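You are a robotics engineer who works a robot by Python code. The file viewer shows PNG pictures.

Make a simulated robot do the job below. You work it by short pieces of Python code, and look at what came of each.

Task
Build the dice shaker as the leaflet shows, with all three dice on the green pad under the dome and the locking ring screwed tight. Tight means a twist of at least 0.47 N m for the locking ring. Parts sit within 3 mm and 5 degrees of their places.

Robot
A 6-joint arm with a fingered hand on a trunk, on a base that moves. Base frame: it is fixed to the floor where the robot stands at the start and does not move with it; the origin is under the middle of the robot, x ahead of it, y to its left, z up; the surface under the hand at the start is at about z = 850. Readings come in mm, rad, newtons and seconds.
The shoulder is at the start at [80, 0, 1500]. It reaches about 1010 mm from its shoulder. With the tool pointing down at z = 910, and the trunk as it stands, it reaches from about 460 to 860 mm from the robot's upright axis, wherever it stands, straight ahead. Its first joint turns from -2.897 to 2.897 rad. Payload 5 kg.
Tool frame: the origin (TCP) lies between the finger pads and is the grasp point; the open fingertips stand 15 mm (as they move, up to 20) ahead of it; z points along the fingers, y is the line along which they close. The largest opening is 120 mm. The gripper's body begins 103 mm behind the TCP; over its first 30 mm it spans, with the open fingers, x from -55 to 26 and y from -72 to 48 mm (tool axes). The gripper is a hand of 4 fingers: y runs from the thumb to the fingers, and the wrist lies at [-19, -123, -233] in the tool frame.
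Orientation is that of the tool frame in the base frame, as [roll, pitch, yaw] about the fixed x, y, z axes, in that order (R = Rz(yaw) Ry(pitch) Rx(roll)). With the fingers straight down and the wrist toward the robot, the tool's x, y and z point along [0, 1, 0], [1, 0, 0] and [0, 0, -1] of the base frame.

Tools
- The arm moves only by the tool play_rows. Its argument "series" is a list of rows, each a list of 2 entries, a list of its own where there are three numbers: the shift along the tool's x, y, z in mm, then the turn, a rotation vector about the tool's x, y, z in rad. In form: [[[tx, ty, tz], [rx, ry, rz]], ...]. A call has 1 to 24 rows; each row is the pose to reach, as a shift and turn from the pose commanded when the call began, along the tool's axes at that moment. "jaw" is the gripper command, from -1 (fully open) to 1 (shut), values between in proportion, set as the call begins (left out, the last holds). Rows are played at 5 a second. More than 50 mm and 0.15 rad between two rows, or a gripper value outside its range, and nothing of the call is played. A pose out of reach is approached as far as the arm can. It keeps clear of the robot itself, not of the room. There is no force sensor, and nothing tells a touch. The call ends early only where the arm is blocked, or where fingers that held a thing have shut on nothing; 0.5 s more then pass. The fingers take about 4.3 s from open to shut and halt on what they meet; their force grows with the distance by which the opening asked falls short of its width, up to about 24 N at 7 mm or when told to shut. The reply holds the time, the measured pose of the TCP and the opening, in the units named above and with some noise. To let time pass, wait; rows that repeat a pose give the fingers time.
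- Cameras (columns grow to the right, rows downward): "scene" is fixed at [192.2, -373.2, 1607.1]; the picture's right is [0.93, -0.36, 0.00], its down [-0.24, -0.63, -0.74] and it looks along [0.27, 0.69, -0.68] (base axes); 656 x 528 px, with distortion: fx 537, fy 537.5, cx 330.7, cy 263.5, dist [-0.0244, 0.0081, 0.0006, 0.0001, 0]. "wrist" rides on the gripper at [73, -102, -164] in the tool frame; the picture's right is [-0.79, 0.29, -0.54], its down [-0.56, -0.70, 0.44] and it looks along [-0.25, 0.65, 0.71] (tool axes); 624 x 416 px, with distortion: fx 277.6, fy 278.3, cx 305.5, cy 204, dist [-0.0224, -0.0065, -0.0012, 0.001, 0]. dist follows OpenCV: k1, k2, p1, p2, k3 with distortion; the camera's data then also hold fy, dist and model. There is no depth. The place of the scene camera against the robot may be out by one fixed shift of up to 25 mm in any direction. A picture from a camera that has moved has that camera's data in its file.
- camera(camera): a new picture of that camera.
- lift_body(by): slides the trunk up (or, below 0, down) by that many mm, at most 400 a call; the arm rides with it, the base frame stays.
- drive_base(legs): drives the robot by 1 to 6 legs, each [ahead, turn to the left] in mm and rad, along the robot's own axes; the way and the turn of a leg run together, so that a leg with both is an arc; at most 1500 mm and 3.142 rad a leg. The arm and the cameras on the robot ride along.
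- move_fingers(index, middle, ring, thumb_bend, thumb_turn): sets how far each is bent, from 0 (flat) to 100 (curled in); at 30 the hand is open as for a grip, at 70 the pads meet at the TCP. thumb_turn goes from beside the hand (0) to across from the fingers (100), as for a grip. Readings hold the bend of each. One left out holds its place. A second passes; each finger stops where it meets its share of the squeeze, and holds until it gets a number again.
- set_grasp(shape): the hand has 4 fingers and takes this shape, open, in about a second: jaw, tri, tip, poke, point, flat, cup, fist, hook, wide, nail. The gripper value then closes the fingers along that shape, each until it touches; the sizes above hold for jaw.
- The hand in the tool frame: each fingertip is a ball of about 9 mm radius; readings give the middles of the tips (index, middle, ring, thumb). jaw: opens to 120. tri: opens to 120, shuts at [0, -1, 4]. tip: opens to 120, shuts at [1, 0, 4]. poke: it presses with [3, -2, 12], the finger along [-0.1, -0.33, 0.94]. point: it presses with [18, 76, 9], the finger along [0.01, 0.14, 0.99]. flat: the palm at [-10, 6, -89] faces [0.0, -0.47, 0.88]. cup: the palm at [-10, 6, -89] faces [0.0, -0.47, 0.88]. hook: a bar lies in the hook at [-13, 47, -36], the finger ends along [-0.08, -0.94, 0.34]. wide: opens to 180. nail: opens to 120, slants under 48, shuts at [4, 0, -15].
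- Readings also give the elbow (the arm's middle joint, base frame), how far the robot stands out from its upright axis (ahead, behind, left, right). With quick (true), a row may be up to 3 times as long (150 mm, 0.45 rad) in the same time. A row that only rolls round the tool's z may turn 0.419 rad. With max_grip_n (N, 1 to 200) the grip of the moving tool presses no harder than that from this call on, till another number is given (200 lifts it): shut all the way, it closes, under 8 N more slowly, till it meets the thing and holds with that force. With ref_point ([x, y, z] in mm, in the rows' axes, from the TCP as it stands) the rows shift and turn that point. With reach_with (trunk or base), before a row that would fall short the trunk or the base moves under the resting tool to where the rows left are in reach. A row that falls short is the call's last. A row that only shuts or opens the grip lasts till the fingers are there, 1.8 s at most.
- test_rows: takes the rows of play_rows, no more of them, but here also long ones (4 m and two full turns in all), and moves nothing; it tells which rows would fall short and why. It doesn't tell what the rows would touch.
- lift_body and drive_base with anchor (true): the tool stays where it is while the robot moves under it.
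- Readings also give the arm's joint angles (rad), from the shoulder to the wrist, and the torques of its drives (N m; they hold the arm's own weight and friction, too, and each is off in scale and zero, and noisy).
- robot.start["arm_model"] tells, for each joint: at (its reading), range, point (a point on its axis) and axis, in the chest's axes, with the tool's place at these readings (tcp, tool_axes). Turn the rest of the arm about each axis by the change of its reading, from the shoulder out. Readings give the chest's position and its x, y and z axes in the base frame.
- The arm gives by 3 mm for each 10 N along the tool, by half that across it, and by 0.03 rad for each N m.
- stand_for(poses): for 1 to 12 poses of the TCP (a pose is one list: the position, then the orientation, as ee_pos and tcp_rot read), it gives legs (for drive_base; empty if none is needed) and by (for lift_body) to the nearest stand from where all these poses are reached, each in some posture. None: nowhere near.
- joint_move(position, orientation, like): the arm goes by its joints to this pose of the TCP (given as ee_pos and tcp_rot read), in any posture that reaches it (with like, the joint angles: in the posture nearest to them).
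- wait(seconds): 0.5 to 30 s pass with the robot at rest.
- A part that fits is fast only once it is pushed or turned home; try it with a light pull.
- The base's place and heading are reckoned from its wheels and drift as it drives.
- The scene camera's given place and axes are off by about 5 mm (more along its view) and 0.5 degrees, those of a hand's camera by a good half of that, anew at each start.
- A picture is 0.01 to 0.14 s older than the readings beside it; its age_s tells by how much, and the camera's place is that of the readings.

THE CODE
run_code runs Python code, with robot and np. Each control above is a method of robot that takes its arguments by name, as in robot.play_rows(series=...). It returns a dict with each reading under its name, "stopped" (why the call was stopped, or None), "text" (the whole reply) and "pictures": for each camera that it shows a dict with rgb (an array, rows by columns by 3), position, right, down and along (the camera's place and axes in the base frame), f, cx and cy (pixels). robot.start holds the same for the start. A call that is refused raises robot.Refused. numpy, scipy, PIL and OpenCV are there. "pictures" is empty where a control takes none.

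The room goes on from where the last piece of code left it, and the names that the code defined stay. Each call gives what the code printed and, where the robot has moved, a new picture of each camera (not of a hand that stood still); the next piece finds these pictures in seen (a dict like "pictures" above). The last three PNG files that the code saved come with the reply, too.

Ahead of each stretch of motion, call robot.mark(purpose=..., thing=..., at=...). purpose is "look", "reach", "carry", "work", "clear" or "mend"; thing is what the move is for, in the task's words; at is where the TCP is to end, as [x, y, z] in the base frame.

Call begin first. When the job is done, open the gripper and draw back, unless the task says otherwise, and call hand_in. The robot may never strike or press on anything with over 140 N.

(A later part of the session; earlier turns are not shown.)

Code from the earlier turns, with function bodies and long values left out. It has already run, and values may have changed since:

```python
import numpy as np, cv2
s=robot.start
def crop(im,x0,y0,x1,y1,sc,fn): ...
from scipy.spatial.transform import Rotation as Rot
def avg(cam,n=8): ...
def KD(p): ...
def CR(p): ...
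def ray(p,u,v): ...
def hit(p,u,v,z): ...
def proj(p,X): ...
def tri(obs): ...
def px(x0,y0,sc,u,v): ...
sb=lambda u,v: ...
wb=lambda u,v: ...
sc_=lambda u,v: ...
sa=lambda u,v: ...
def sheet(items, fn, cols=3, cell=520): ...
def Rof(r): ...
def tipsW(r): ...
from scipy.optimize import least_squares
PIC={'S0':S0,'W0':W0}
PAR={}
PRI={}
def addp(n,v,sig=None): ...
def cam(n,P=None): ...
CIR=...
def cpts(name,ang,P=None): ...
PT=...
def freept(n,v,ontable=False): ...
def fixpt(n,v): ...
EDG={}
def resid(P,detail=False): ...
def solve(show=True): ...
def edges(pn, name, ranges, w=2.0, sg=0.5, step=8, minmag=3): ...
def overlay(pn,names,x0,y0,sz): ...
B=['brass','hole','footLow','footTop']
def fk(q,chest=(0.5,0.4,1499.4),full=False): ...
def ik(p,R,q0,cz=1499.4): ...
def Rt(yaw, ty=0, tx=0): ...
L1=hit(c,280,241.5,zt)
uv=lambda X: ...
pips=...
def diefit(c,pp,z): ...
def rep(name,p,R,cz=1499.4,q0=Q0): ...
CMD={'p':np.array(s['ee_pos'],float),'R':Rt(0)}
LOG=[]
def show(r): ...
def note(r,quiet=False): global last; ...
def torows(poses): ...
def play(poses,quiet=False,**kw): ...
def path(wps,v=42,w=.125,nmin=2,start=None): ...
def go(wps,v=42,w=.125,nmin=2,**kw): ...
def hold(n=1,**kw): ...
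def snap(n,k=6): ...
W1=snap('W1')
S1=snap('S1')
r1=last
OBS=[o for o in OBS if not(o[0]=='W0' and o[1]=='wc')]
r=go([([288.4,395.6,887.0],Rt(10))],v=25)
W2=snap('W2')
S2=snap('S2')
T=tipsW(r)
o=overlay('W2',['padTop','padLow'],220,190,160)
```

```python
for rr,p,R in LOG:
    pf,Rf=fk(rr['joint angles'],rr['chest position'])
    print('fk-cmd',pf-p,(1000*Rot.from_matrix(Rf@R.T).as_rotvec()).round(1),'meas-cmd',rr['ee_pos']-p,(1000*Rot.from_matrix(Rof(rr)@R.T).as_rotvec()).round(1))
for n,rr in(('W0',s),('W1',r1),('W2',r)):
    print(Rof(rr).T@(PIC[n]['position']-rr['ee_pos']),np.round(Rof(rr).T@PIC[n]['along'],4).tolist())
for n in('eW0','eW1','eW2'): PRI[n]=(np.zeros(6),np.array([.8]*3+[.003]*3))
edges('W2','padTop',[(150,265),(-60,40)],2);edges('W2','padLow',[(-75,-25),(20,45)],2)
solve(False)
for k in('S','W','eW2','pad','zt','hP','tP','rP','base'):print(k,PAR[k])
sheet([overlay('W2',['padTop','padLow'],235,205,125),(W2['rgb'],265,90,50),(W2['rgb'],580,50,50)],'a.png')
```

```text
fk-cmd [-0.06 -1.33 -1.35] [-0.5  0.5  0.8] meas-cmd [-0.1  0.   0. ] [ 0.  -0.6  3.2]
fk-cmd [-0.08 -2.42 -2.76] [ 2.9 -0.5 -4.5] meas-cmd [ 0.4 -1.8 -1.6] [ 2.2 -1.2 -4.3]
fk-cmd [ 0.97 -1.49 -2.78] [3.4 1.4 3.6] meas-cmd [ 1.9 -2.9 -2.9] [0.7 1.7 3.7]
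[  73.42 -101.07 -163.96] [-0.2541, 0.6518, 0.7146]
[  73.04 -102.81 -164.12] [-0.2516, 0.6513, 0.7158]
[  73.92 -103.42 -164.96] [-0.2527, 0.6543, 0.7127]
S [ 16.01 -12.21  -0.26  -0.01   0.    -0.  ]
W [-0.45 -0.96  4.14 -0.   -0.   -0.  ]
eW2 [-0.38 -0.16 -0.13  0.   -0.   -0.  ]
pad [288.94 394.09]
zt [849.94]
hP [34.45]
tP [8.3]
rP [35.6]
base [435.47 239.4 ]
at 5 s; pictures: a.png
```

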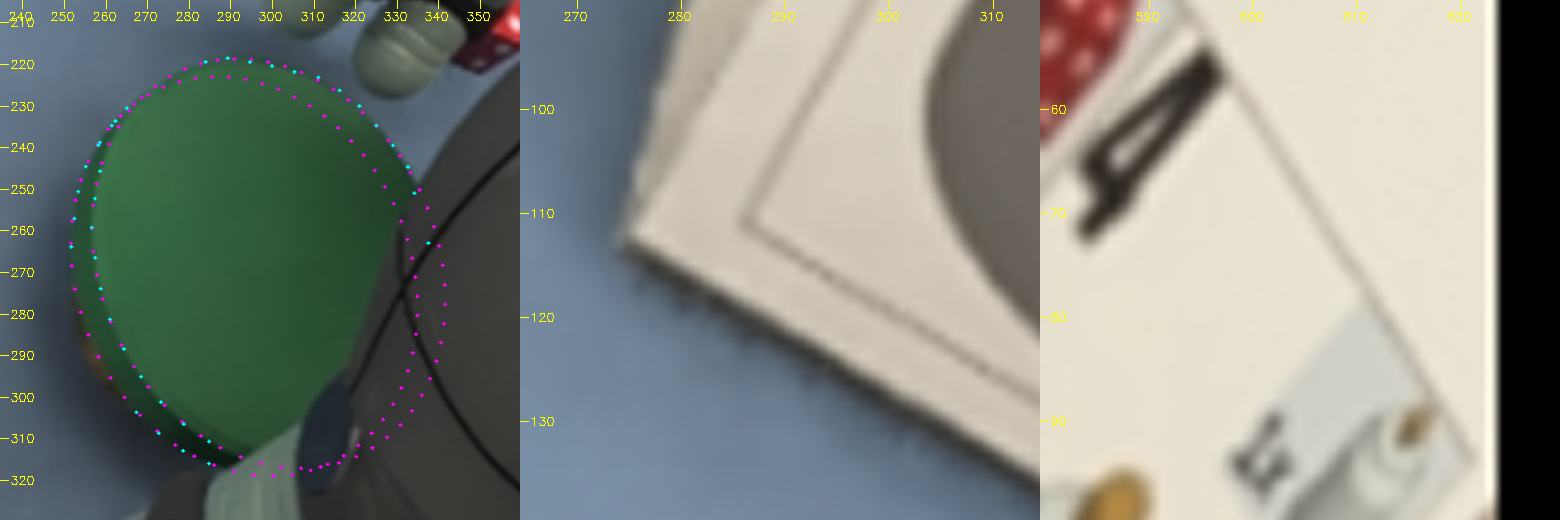

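```python
r2=r
OBS+=[('W2','lIn',(286,110.8),.4)]
for n,rr in(('W0',s),('W1',r1),('W2',r2)):
    pf,Rf=fk(rr['joint angles'],(0.2,0.1,1499.4))
    print(Rf.T@(PIC[n]['position']-pf),np.round(Rf.T@PIC[n]['along'],4).tolist(),np.round(Rf.T@PIC[n]['right'],4).tolist(),rr['chest position'])
r=play([(CMD['p']+[-.5,.5,1.2],CMD['R'])]*2,jaw=1,max_grip_n=12)
r=hold(1,jaw=1)
print(tipsW(r))
```

```text
[  74.73 -101.16 -165.24] [-0.2522, 0.6531, 0.714] [-0.7899, 0.2873, -0.5417] [0.5, 0.4, 1499.4]
[  73.6  -102.45 -165.17] [-0.252, 0.6517, 0.7153] [-0.7897, 0.2887, -0.5413] [0.1, 0.0, 1499.4]
[  72.85 -102.41 -164.74] [-0.2545, 0.6538, 0.7126] [-0.7878, 0.2871, -0.5448] [0.4, 0.2, 1499.4]
t 5.5 stop None pos [288.2, 392.9, 885.4] dpos [ 0.3 -3.2 -2.8] drot(mrad) [2.7 2.1 3.7] w 80.9 cz 1499.4
   bend [45.0, 47.0, 95.0, 41.0, 99.0] tips [[12.2, 46.4, 4.7], [-11.8, 44.1, 4.3], [-33.7, -8.2, -65.6], [-0.7, -52.1, 4.4]] tq [-0.19, 10.08, -0.94, 10.37, -1.44, 0.47, 0.03]
t 6.3 stop None pos [288.1, 393.0, 885.4] dpos [ 0.2 -3.1 -2.8] drot(mrad) [2.7 2.1 3.7] w 67.7 cz 1499.4
   bend [49.0, 49.0, 95.0, 45.0, 99.0] tips [[11.7, 40.5, 4.9], [-11.3, 40.2, 5.0], [-33.7, -8.2, -65.6], [-0.6, -46.3, 4.3]] tq [0.14, 8.56, -1.33, 9.89, -1.52, 0.5, 0.03]
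[[325.87 411.71 880.47]
 [329.66 389.02 880.3 ]
 [286.14 358.21 950.91]
 [242.63 384.21 881.17]]
at 6 s; pictures: scene, wrist
```

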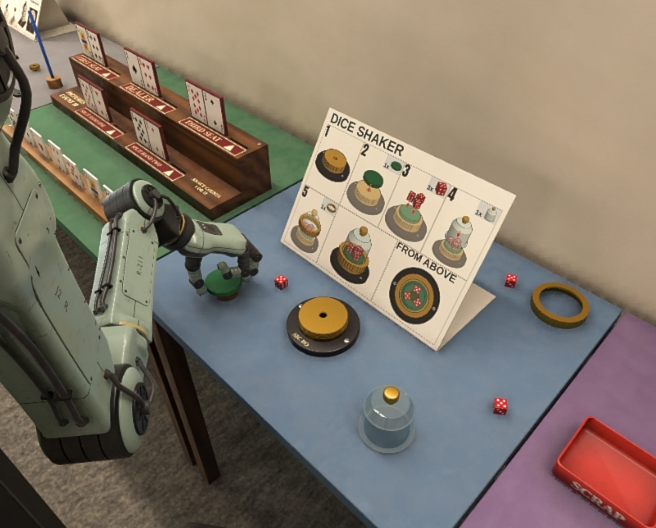

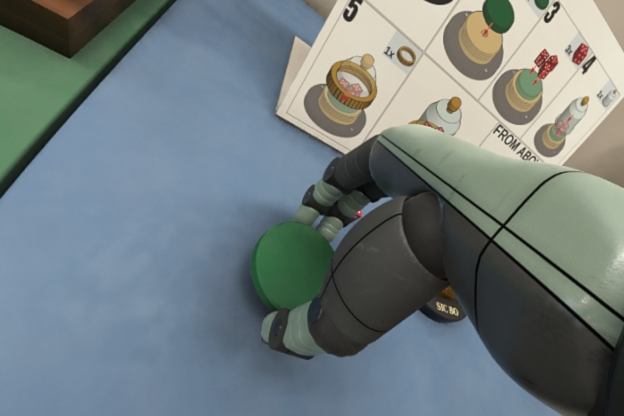

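```python
W3=snap('W3');S3=snap('S3');r3=last
robot.mark(purpose='carry',thing='green pad',at=[437.6,239.8,901])
OFF=np.array([.4,-2.3,-2.5])   # measured minus commanded
p0=CMD['p'].copy();tg=np.array([437.6,239.8,927])-OFF
a=path([(p0+[0,0,32],None)],v=14)
b=path([(p0+[25,-26,58],None),(tg+[-25,26,16],None),(tg,None)],v=36,start=a[-1])
r=play(a+b)
W4=snap('W4');S4=snap('S4');r4=r
sheet([overlay('W4',B,220,195,160),overlay('S4',B,275,262,100)],'a.png',2,780)
```

```text
t 9.2 stop None pos [438.9, 239.2, 927.0] dpos [ 1.7 -2.9 -2.5] drot(mrad) [2.2 5.  2.7] w 61.3 cz 1499.4
   bend [50.0, 51.0, 100.0, 49.0, 100.0] tips [[11.0, 37.6, 4.7], [-11.9, 37.6, 5.7], [-33.0, -5.1, -76.6], [-0.2, -44.2, 2.6]] tq [0.39, 7.1, -1.47, 11.25, -0.98, 1.14, -0.02]
at 9 s; pictures: scene, wrist, a.png
```

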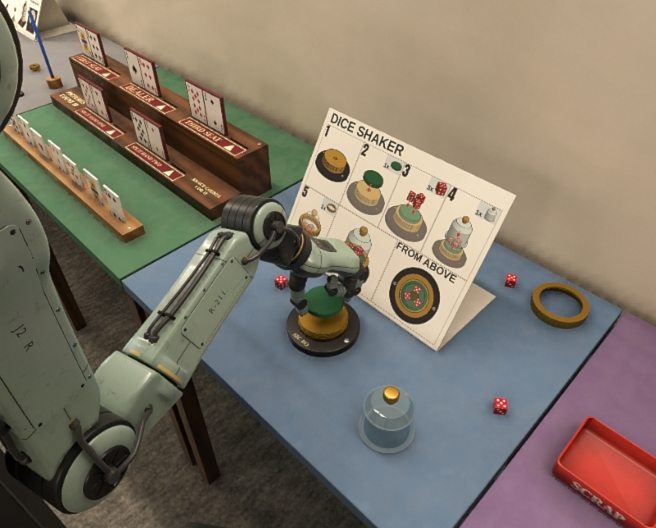

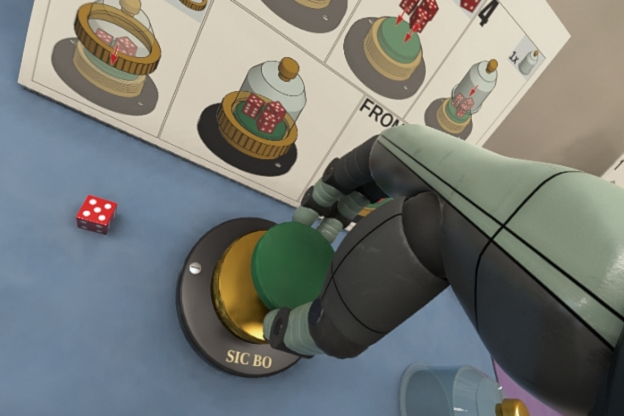

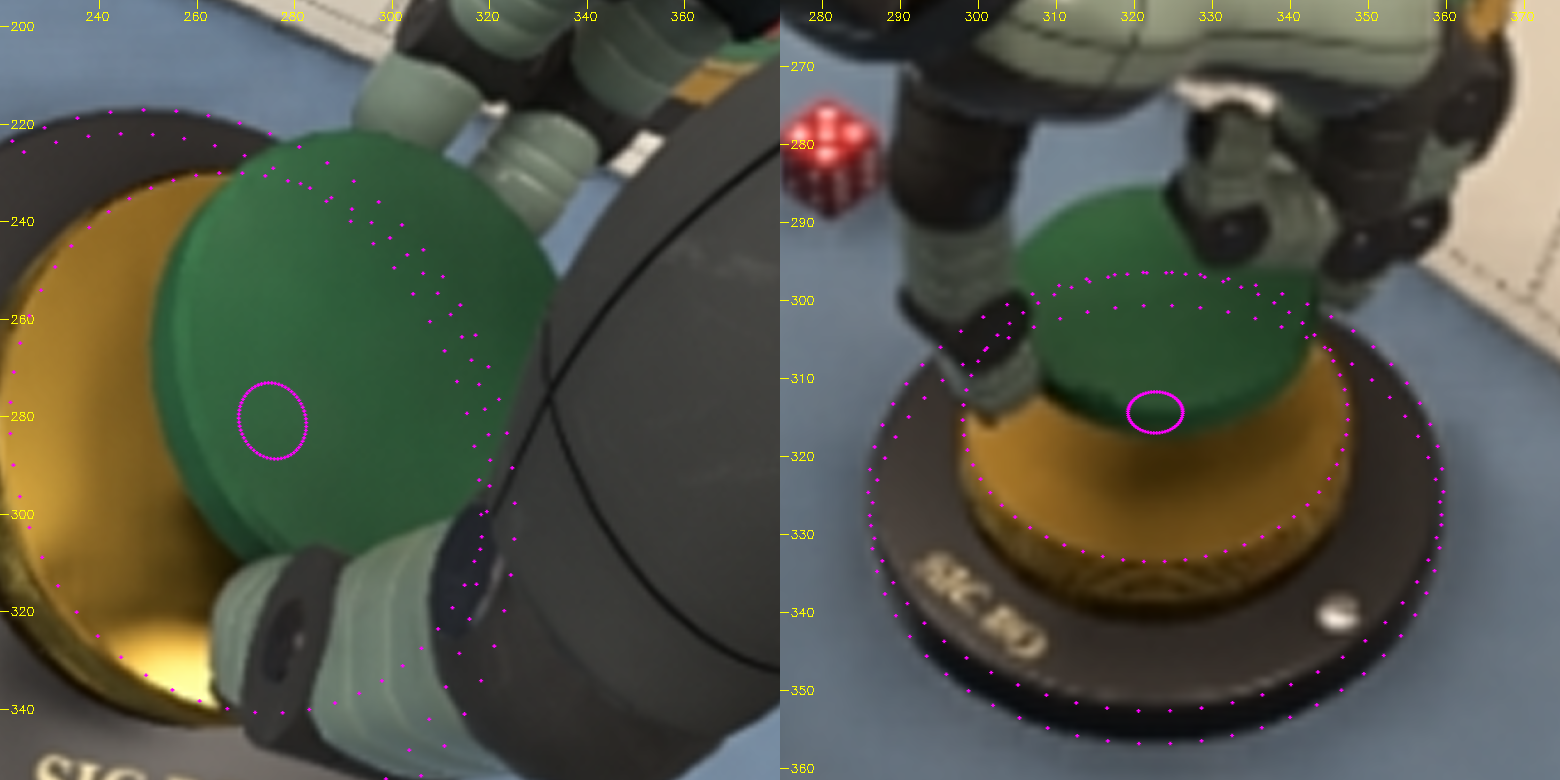

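```python
def cpts(name,ang,P=None):
    o=CIR[name](P or PAR);c,z,r=o[:3]
    X=np.c_[c[0]+r*np.cos(ang),c[1]+r*np.sin(ang),z+0*ang]
    if len(o)>3: X[:,2]+=r*(np.cos(ang)*o[3][0]+np.sin(ang)*o[3][1])
    return X
addp('hp4',[436,239,926]);addp('ht4',[0,0],.1)
CIR['hTop4']=lambda P:(P['hp4'][:2],P['hp4'][2],P['rP'],P['ht4'])
CIR['hLow4']=lambda P:(P['hp4'][:2]+P['ht4']*P['tP'],P['hp4'][2]-P['tP'],P['rP'],P['ht4'])
def angs(pn,name,uvs):
    c=cam(pn);ctr=CIR[name](PAR)[0];a0=np.arctan2(*(c['position'][:2]-ctr)[::-1]);A=np.arange(-180,180)
    p=proj(c,cpts(name,a0+np.radians(A)));return [int(A[np.linalg.norm(p-u,axis=1).argmin()]) for u in uvs]
print(angs('W4','hTop4',[(333,250),(315,228),(275,224),(260,240),(278,305)]),angs('S4','hTop4',[(306,292),(322,285),(309,308),(342,305)]))
print(angs('W4','brass',[(265,230),(225,255),(245,333)]),angs('W4','footLow',[(195,238),(178,290),(215,365)]),angs('W4','footTop',[(272,221),(205,232),(245,377),(295,358)]))
sheet([overlay('W4',B+['hTop4','hLow4'],170,205,180),overlay('S4',['hTop4','hLow4'],295,275,55)],'a.png',2,780)
sheet([(W4['rgb'],70,188,52),(W4['rgb'],10,60,50),(W4['rgb'],545,15,40),(W4['rgb'],180,255,30)],'b.png',4,400)
crop(W4['rgb'],40,0,330,190,5,'c.png')
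```

```text
[-179, -142, -83, -54, 24] [-122, -178, -48, 67]
[-106, -49, 29] [-63, -25, 31] [-127, -66, 50, 90]
at 9 s; pictures: a.png, b.png, c.png
```

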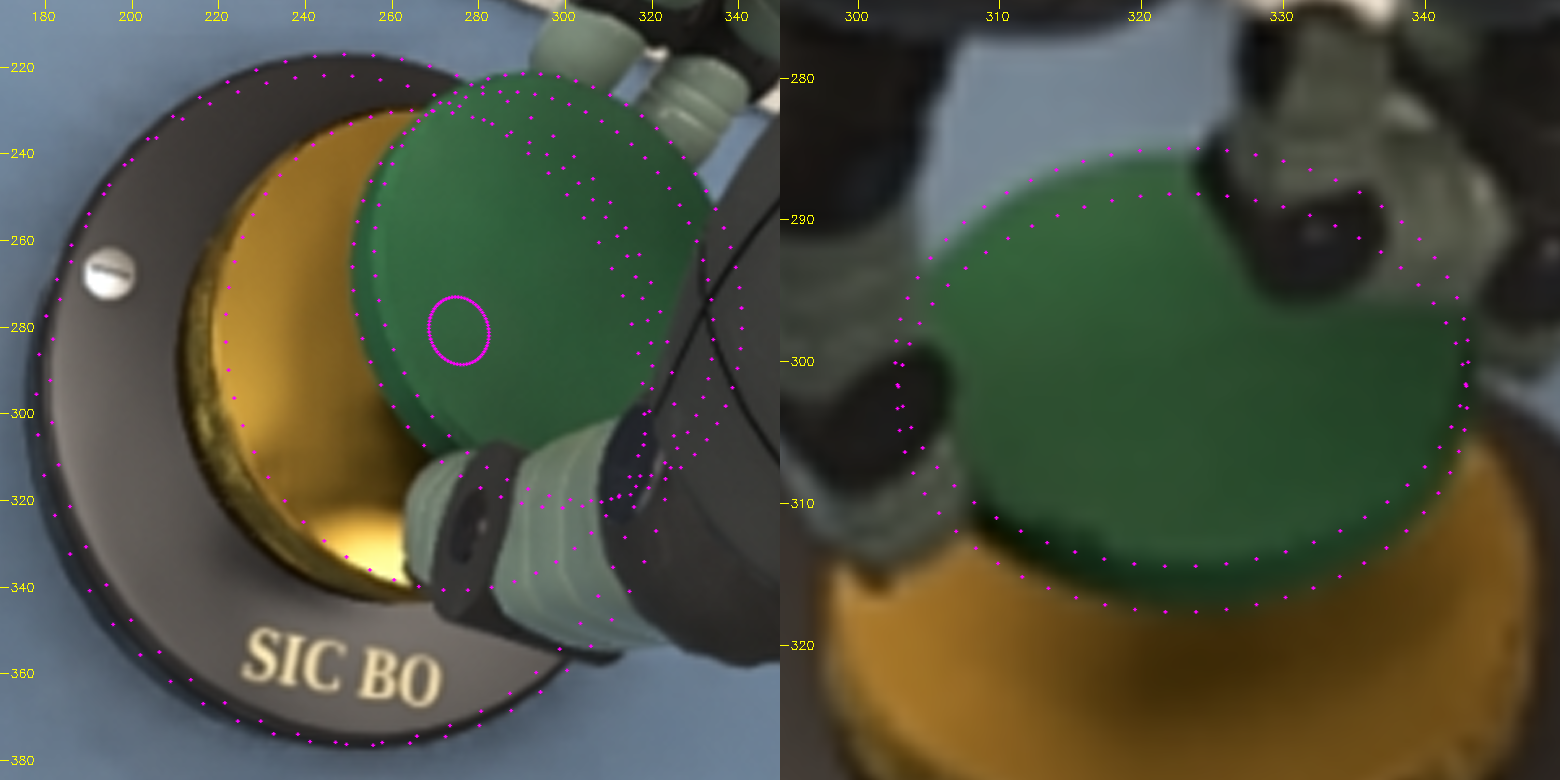

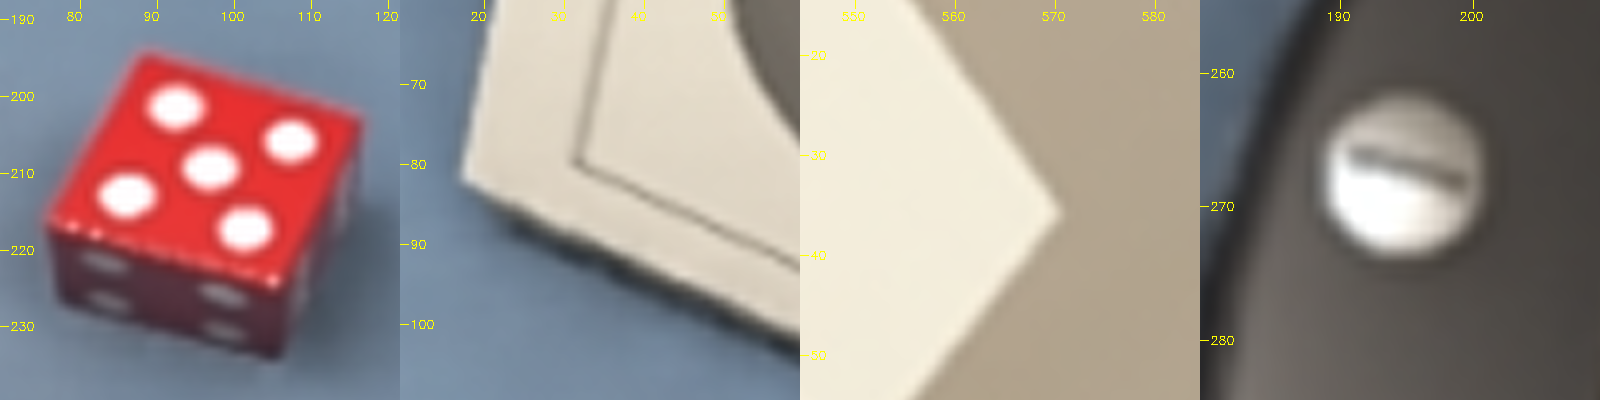

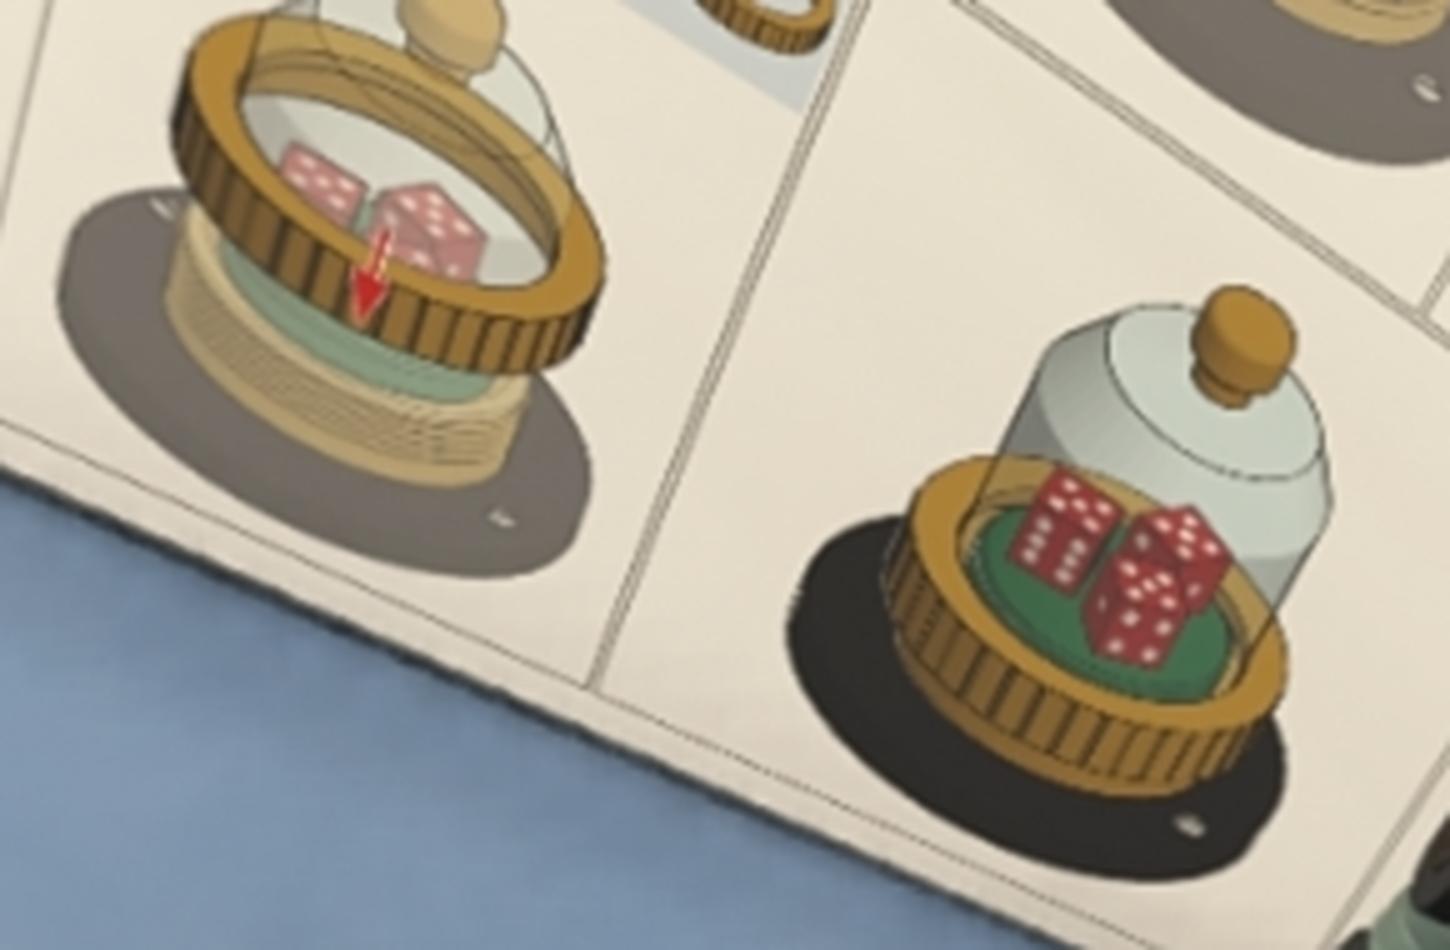

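```python
def snap(n,k=6):
    PIC[n]=avg('scene' if n[0]=='S' else 'wrist',k)
    if n[0]=='W': addp('e'+n,[0]*6,[.8]*3+[.003]*3)
    return PIC[n]
PRI['eW4']=(np.zeros(6),np.array([.8]*3+[.003]*3))
for n in('eW3',): PAR.pop(n,None);PRI.pop(n,None)
OBS=[o for o in OBS if o[1] not in('lc','lBL','padc','ringc')]
for n in('lc','lBL'):PAR.pop(n,None)
OBS+=[('W4','d1c',(96.9,209.3),.3),('W4','lIn',(31.5,79.6),.4),('W4','lTR',(570.8,35.7),.4),('W4','scL',(194.7,267.6),.7)]
for it in range(2):
    w=2.5 if it==0 else 1.2
    edges('W4','footLow',[(-45,45)],w);edges('W4','footTop',[(-122,-80)],w)
    edges('W4','brass',[(-104,-70)],1.5);
    if it: edges('W4','brass',[(-104,-70),(-40,35)],1.5)
    edges('W4','hTop4',[(-175,-90),(-55,15)],1.5);edges('W4','hLow4',[(-65,15)],1.5)
    edges('S4','hTop4',[(-178,-122),(-25,50)],1.2);edges('S4','hLow4',[(-42,70)],1.2)
    solve(False)
for k in('S','W','eW4','zt','hB','hF','rB','rF','tP','rP','base','hp4','ht4','d1c'):print(k,PAR[k].round(3).tolist())
for k,v in resid(PAR,True).items():
    if k[0][1]=='4':print(k,v)
sheet([overlay('W4',B+['hTop4','hLow4'],170,205,180),overlay('S4',['hTop4','hLow4'],295,275,55)],'a.png',2,780)
```

```text
S [14.093, -11.204, 1.903, -0.005, 0.006, -0.001]
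W [-0.43, -1.042, 5.283, -0.0, 0.0, -0.0]
eW4 [0.464, -0.002, 0.622, 0.0, -0.0, -0.0]
zt [850.024]
hB [36.203]
hF [12.595]
rB [44.606]
rF [67.798]
tP [8.295]
rP [35.474]
base [435.27, 240.153]
hp4 [436.658, 239.272, 926.74]
ht4 [-0.002, -0.016]
d1c [396.274, 372.987, 868.708]
('W4', 'd1c') [-0.01 -0.01]
('W4', 'lIn') [-0.04 -0.04]
('W4', 'lTR') [-0.04  0.04]
('W4', 'scL') [-0.09  0.13]
('W4', 'footLow') [-0.08  0.45 11.  ]
('W4', 'footTop') [0.12 0.08 6.  ]
('W4', 'brass') [-0.12  0.53 12.  ]
('W4', 'hTop4') [-0.    0.16 19.  ]
('W4', 'hLow4') [ 0.04  0.16 11.  ]
('S4', 'hTop4') [-0.09  0.26 17.  ]
('S4', 'hLow4') [-0.04  0.14 15.  ]
at 9 s; pictures: a.png
```

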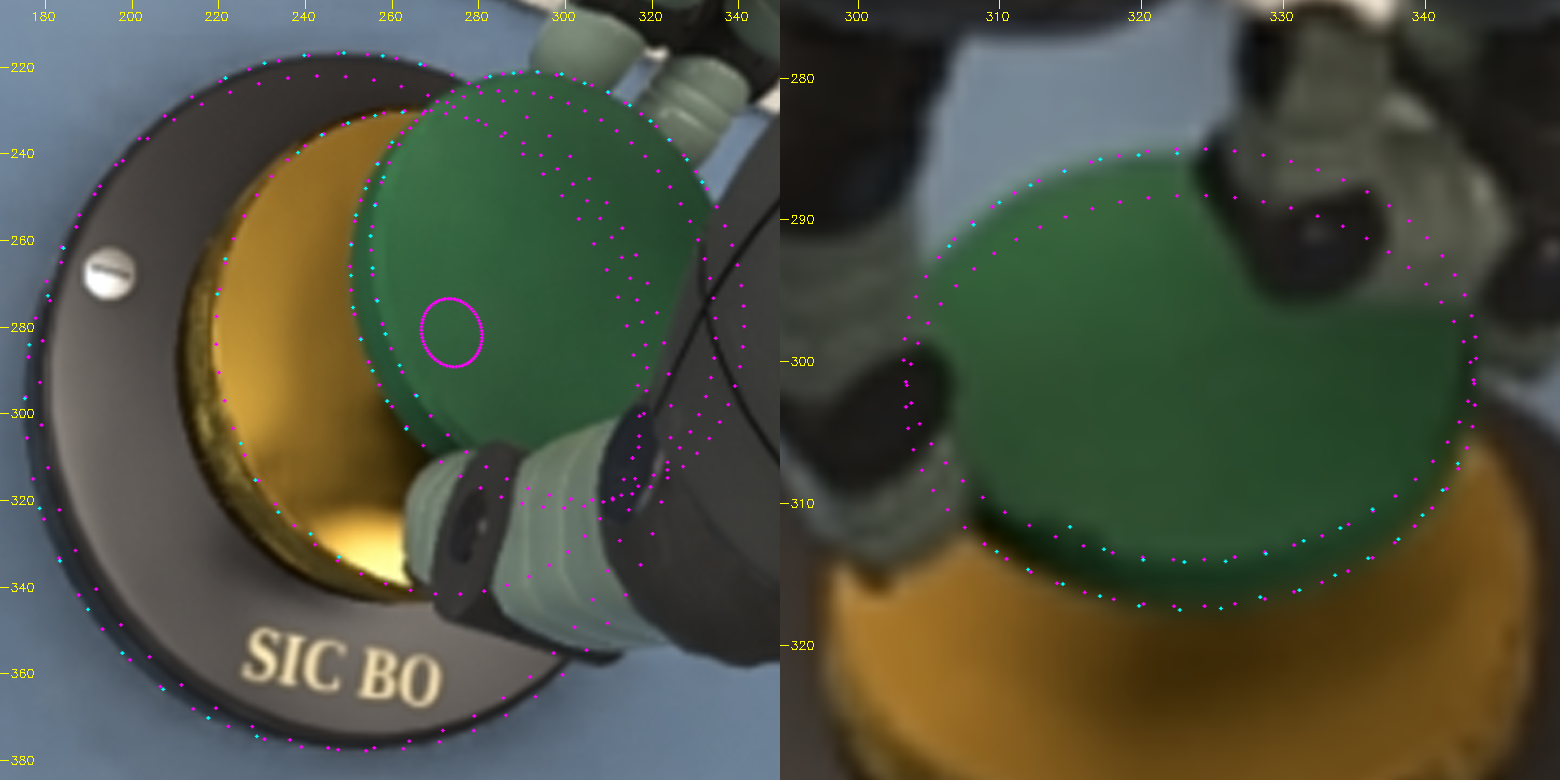

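```python
def lsolve(keys,pics,show=True):
    sz=np.cumsum([0]+[len(PAR[k]) for k in keys]);x0=np.concatenate([PAR[k] for k in keys])
    def un(x):
        P=dict(PAR);P.update({k:x[sz[i]:sz[i+1]] for i,k in enumerate(keys)});return P
    def f(x,det=False):
        P=un(x);C={n:cam(n,P) for n in pics};r=[(x-x0)/300];d={}
        for n in keys:
            if n in PRI:r.append((P[n]-PRI[n][0])/PRI[n][1])
        for pn,n,u,sg in OBS:
            if pn in pics: e=proj(C[pn],PT[n](P))[0]-u;r.append(e/sg);d[pn,n]=e
        for (pn,n),(ang,pts,nor,sg) in EDG.items():
            if pn in pics: e=((proj(C[pn],cpts(n,ang,P))-pts)*nor).sum(1);r.append(e/sg);d[pn,n]=np.array([e.mean(),e.std(),len(e)])
        return d if det else np.concatenate(r)
    o=least_squares(f,x0,loss='soft_l1',x_scale='jac');P=un(o.x);sd=un(np.sqrt(np.diag(np.linalg.pinv(o.jac.T@o.jac))))
    for k in keys:PAR[k]=P[k].copy()
    if show:
        for k in keys:print(k,PAR[k].round(3).tolist(),'+-',sd[k].round(3).tolist())
        print({k:v.round(2).tolist() for k,v in f(o.x,True).items()})
def blob(pn,X,rad=4):
    u=proj(cam(pn),X)[0];im=PIC[pn]['flt'][:,:,1]
    for _ in range(4):
        yy,xx=np.mgrid[int(u[1])-8:int(u[1])+9,int(u[0])-8:int(u[0])+9];m=(xx-u[0])**2+(yy-u[1])**2<=rad**2
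        v=im[yy,xx];w=np.clip(v-(v[m].max()+v[m].min())/2,0,None)*m;u=np.array([(w*xx).sum(),(w*yy).sum()])/w.sum()
    return u
def padfit(i,guess,tilt=(0,0)):
    W,S='W%d'%i,'S%d'%i;hp,ht='hp%d'%i,'ht%d'%i
    addp(hp,guess);addp(ht,tilt,.1);top,low='hTop%d'%i,'hLow%d'%i
    CIR[top]=lambda P:(P[hp][:2],P[hp][2],P['rP'],P[ht]);CIR[low]=lambda P:(P[hp][:2]+P[ht]*P['tP'],P[hp][2]-P['tP'],P['rP'],P[ht])
    OBS.append((W,'d1c',blob(W,PAR['d1c'],4.5),.3))
    for it in range(3):
        w=2.5 if it==0 else 1.3
        edges(W,'footLow',[(-45,45)],w);edges(W,'footTop',[(-115,-80)],w)
        if it: edges(W,'brass',[(-40,25)],1.5)
        edges(W,top,[(-175,-90),(-55,15)],w);edges(W,low,[(-65,15)],w)
        edges(S,top,[(-178,-122),(-25,50)],1.3);edges(S,low,[(-42,70)],1.3)
        lsolve(['e'+W,hp,ht],[W,S],it==2)
    sheet([overlay(W,B+[top,low],175,180,190),overlay(S,[top,low],290,275,65)],'a.png',2,780)
r=go([(CMD['p']+[-1.4,1.1,-12],None)],v=10)
snap('W5');snap('S5');padfit(5,PAR['hp4']+[-1.4,1.1,-12])
```

```text
t 10.3 stop None pos [436.4, 241.1, 915.6] dpos [ 0.6 -2.1 -1.9] drot(mrad) [-0.1  0.6  3.7] w 61.3 cz 1499.4
   bend [50.0, 51.0, 100.0, 49.0, 100.0] tips [[11.0, 37.6, 4.7], [-11.9, 37.6, 5.7], [-33.0, -5.1, -76.6], [-0.2, -44.2, 2.6]] tq [-0.17, 7.65, -1.6, 11.17, -0.78, 1.16, 0.17]
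eW5 [1.295, 0.068, 0.227, -0.001, -0.0, -0.003] +- [0.604, 0.535, 0.463, 0.002, 0.003, 0.002]
hp5 [434.571, 241.251, 915.917] +- [0.303, 0.214, 0.345]
ht5 [0.004, -0.012] +- [0.007, 0.008]
{('W5', 'd1c'): [-0.12, 0.02], ('W5', 'footLow'): [-0.1, 0.28, 12.0], ('W5', 'footTop'): [0.15, 0.15, 5.0], ('W5', 'hTop5'): [0.04, 0.25, 19.0], ('W5', 'hLow5'): [0.02, 0.21, 11.0], ('S5', 'hTop5'): [-0.23, 0.4, 17.0], ('S5', 'hLow5'): [0.1, 0.2, 14.0], ('W5', 'brass'): [0.34, 0.44, 7.0]}
at 10 s; pictures: scene, wrist, a.png
```

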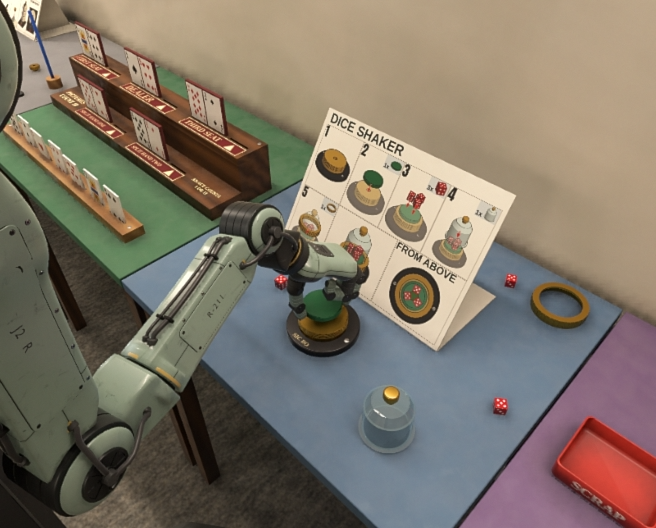

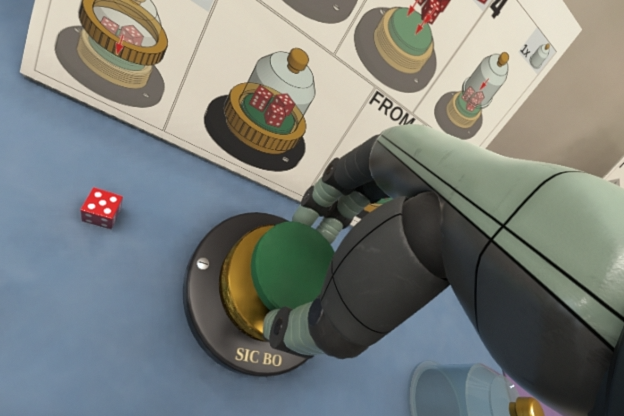

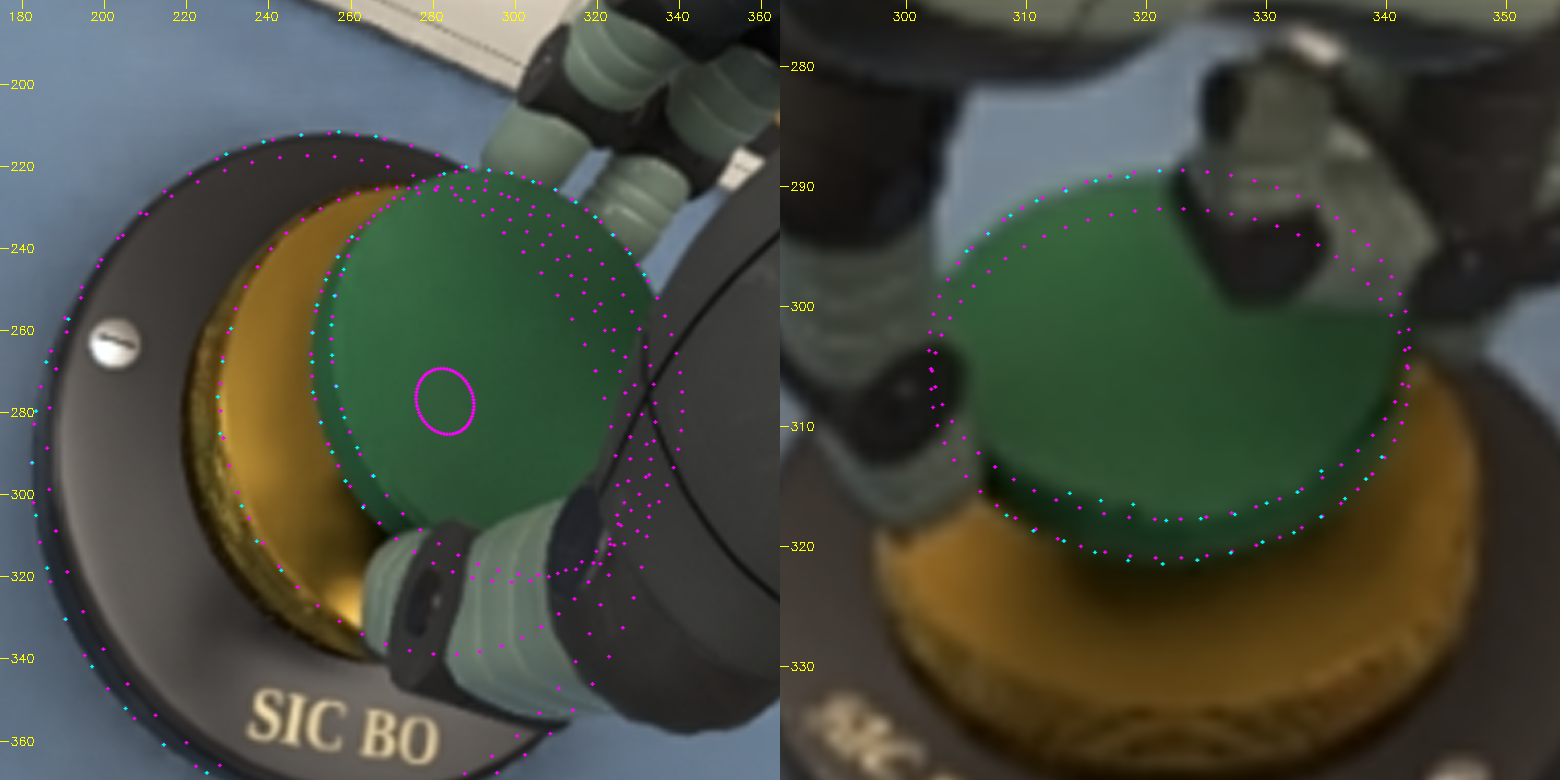

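```python
r=go([(CMD['p']+[.5,-.5,-3],None),(CMD['p']+[.5,-.5,-14.5],None)],v=4)
snap('W6');snap('S6');padfit(6,PAR['hp5']+[.5,-.5,-14.5])
```

```text
t 11.9 stop None pos [436.6, 241.9, 902.8] dpos [ 0.3 -0.8 -0.2] drot(mrad) [-0.1  0.6  3.7] w 61.2 cz 1499.8
   bend [50.0, 51.0, 100.0, 49.0, 100.0] tips [[11.0, 37.6, 4.7], [-11.5, 37.7, 3.8], [-33.0, -5.1, -76.6], [-0.2, -44.2, 2.6]] tq [-0.37, 7.55, -0.88, 10.63, -0.26, 1.09, 0.12]
eW6 [1.136, -0.443, -1.04, 0.0, -0.002, -0.001] +- [0.606, 0.524, 0.491, 0.002, 0.003, 0.002]
hp6 [435.08, 241.344, 902.925] +- [0.296, 0.199, 0.35]
ht6 [0.004, -0.051] +- [0.008, 0.009]
{('W6', 'd1c'): [-0.16, -0.01], ('W6', 'footLow'): [-0.07, 0.15, 12.0], ('W6', 'footTop'): [0.02, 0.04, 5.0], ('W6', 'hTop6'): [0.05, 0.29, 19.0], ('W6', 'hLow6'): [0.01, 0.18, 11.0], ('S6', 'hTop6'): [-0.25, 0.42, 17.0], ('S6', 'hLow6'): [0.24, 0.22, 15.0], ('W6', 'brass'): [0.17, 0.35, 9.0]}
at 12 s; pictures: scene, wrist, a.png
```

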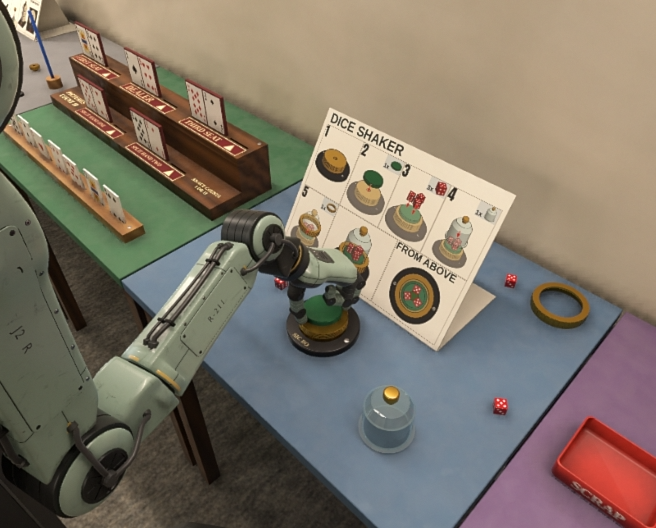

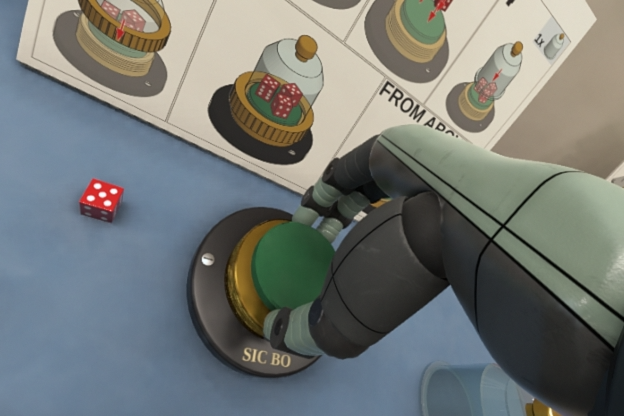

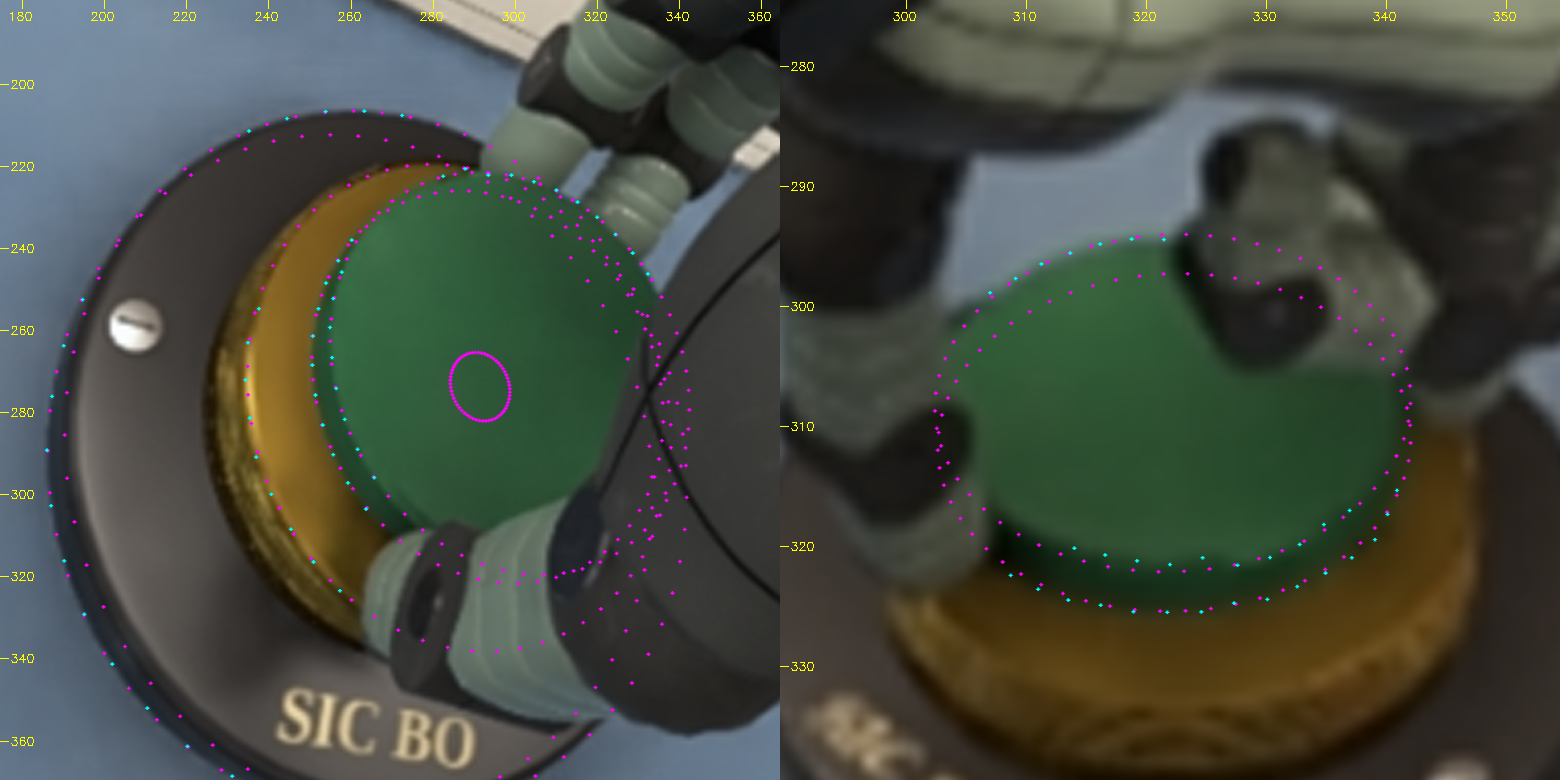

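```python
r=go([(CMD['p']+[.1,-1.3,-.5],None),(CMD['p']+[.1,-1.3,-3],None)],v=2)
snap('W7');snap('S7');padfit(7,PAR['hp6']+[.1,-1.2,-3])
```

```text
t 13.0 stop None pos [436.6, 240.4, 900.2] dpos [ 0.2 -1.   0.2] drot(mrad) [ 2.8 -4.2  3.7] w 61.2 cz 1499.6
   bend [51.0, 51.0, 100.0, 49.0, 100.0] tips [[11.0, 37.6, 4.7], [-12.0, 36.9, 4.9], [-33.0, -5.1, -76.6], [0.5, -44.7, 3.4]] tq [1.15, 5.37, -1.14, 8.33, -0.84, 0.61, -0.05]
eW7 [0.444, 0.109, -0.985, -0.0, -0.003, -0.002] +- [0.581, 0.505, 0.488, 0.002, 0.003, 0.002]
hp7 [435.203, 240.101, 900.977] +- [0.297, 0.187, 0.346]
ht7 [0.007, -0.018] +- [0.008, 0.009]
{('W7', 'd1c'): [-0.1, 0.08], ('W7', 'footLow'): [-0.08, 0.12, 12.0], ('W7', 'footTop'): [-0.06, 0.08, 5.0], ('W7', 'hTop7'): [0.04, 0.26, 19.0], ('W7', 'hLow7'): [-0.01, 0.15, 11.0], ('S7', 'hTop7'): [-0.17, 0.41, 17.0], ('S7', 'hLow7'): [0.12, 0.29, 15.0], ('W7', 'brass'): [0.28, 0.46, 8.0]}
at 13 s; pictures: scene, wrist, a.png
```

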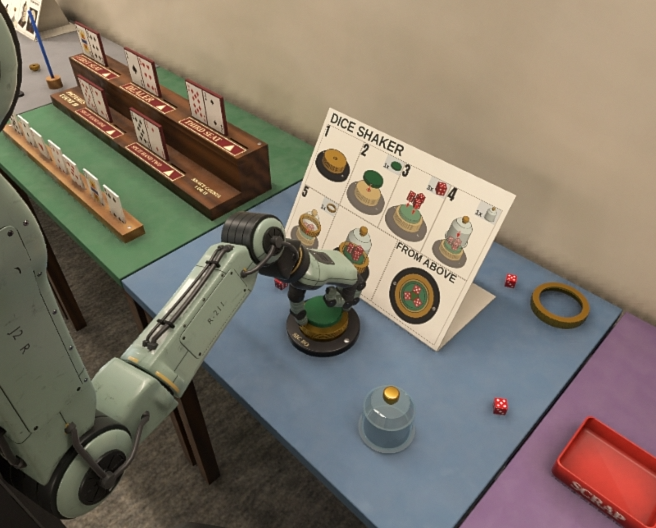

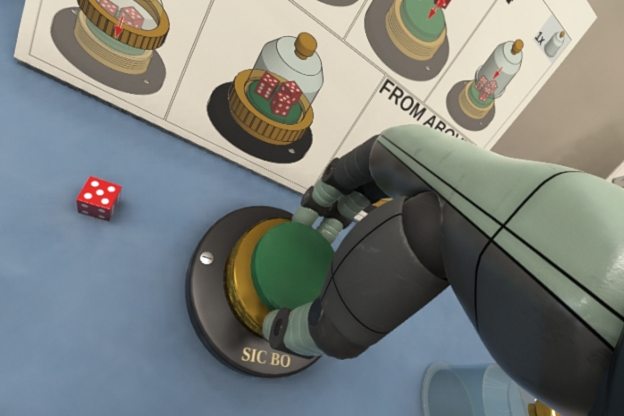

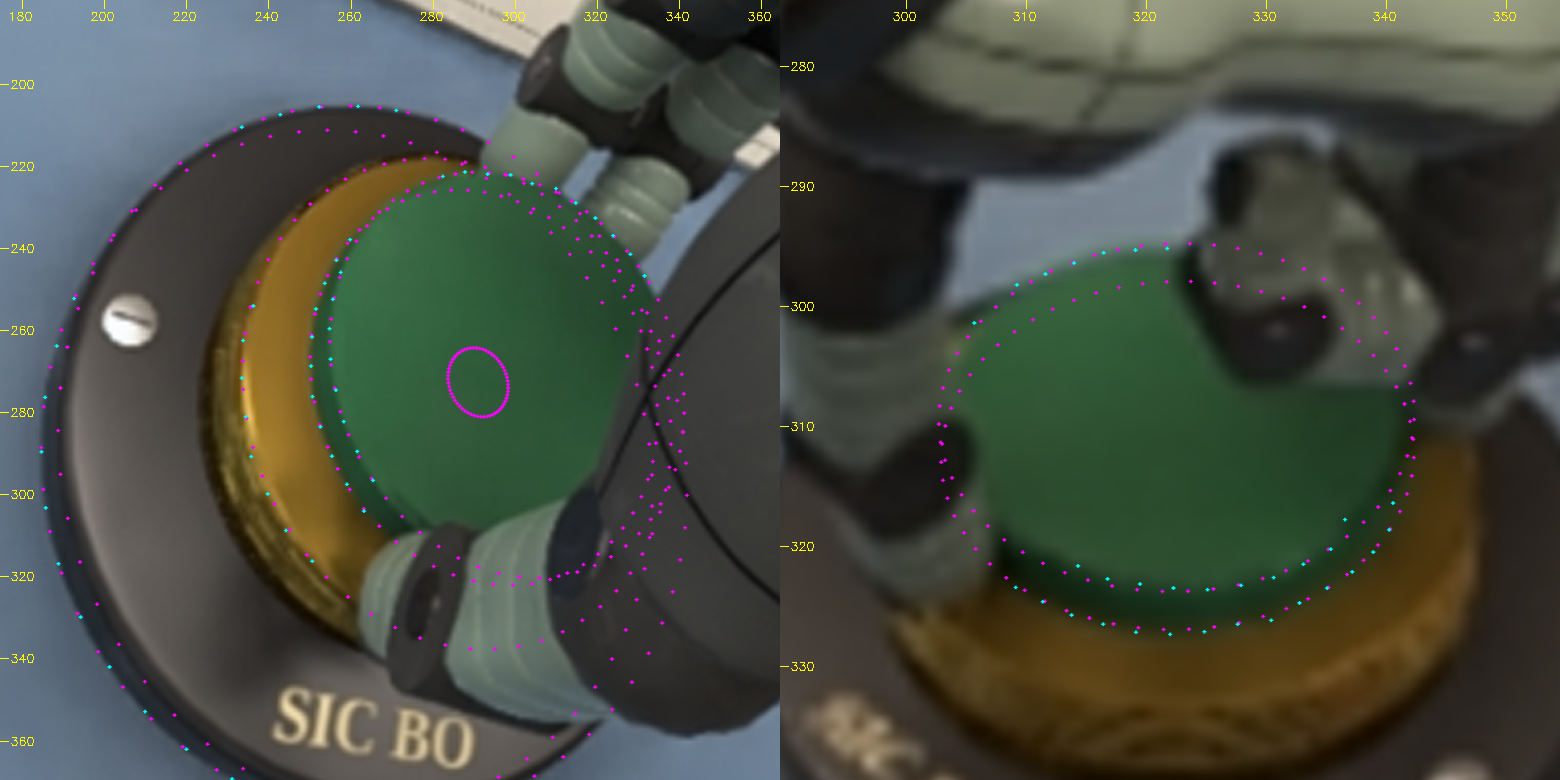

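```python
r=play([(CMD['p']+[0,0,1.5],CMD['R'])]*3,open=82)
snap('W8');snap('S8')
sheet([overlay('W8',['hTop7','hLow7'],175,180,190),overlay('S8',['hTop7','hLow7'],290,275,65)],'a.png',2,780)
```

```text
t 14.0 stop None pos [436.3, 240.1, 899.7] dpos [-0.1 -1.3 -1.8] drot(mrad) [ 0.5 -2.6  3.7] w 75.9 cz 1499.5
   bend [45.0, 46.0, 100.0, 44.0, 99.0] tips [[12.4, 45.8, 4.5], [-12.2, 44.0, 4.8], [-32.9, -6.6, -75.2], [-0.1, -50.8, 3.4]] tq [0.79, 6.71, -0.25, 10.02, -0.67, 0.96, 0.0]
at 14 s; pictures: scene, wrist, a.png
```

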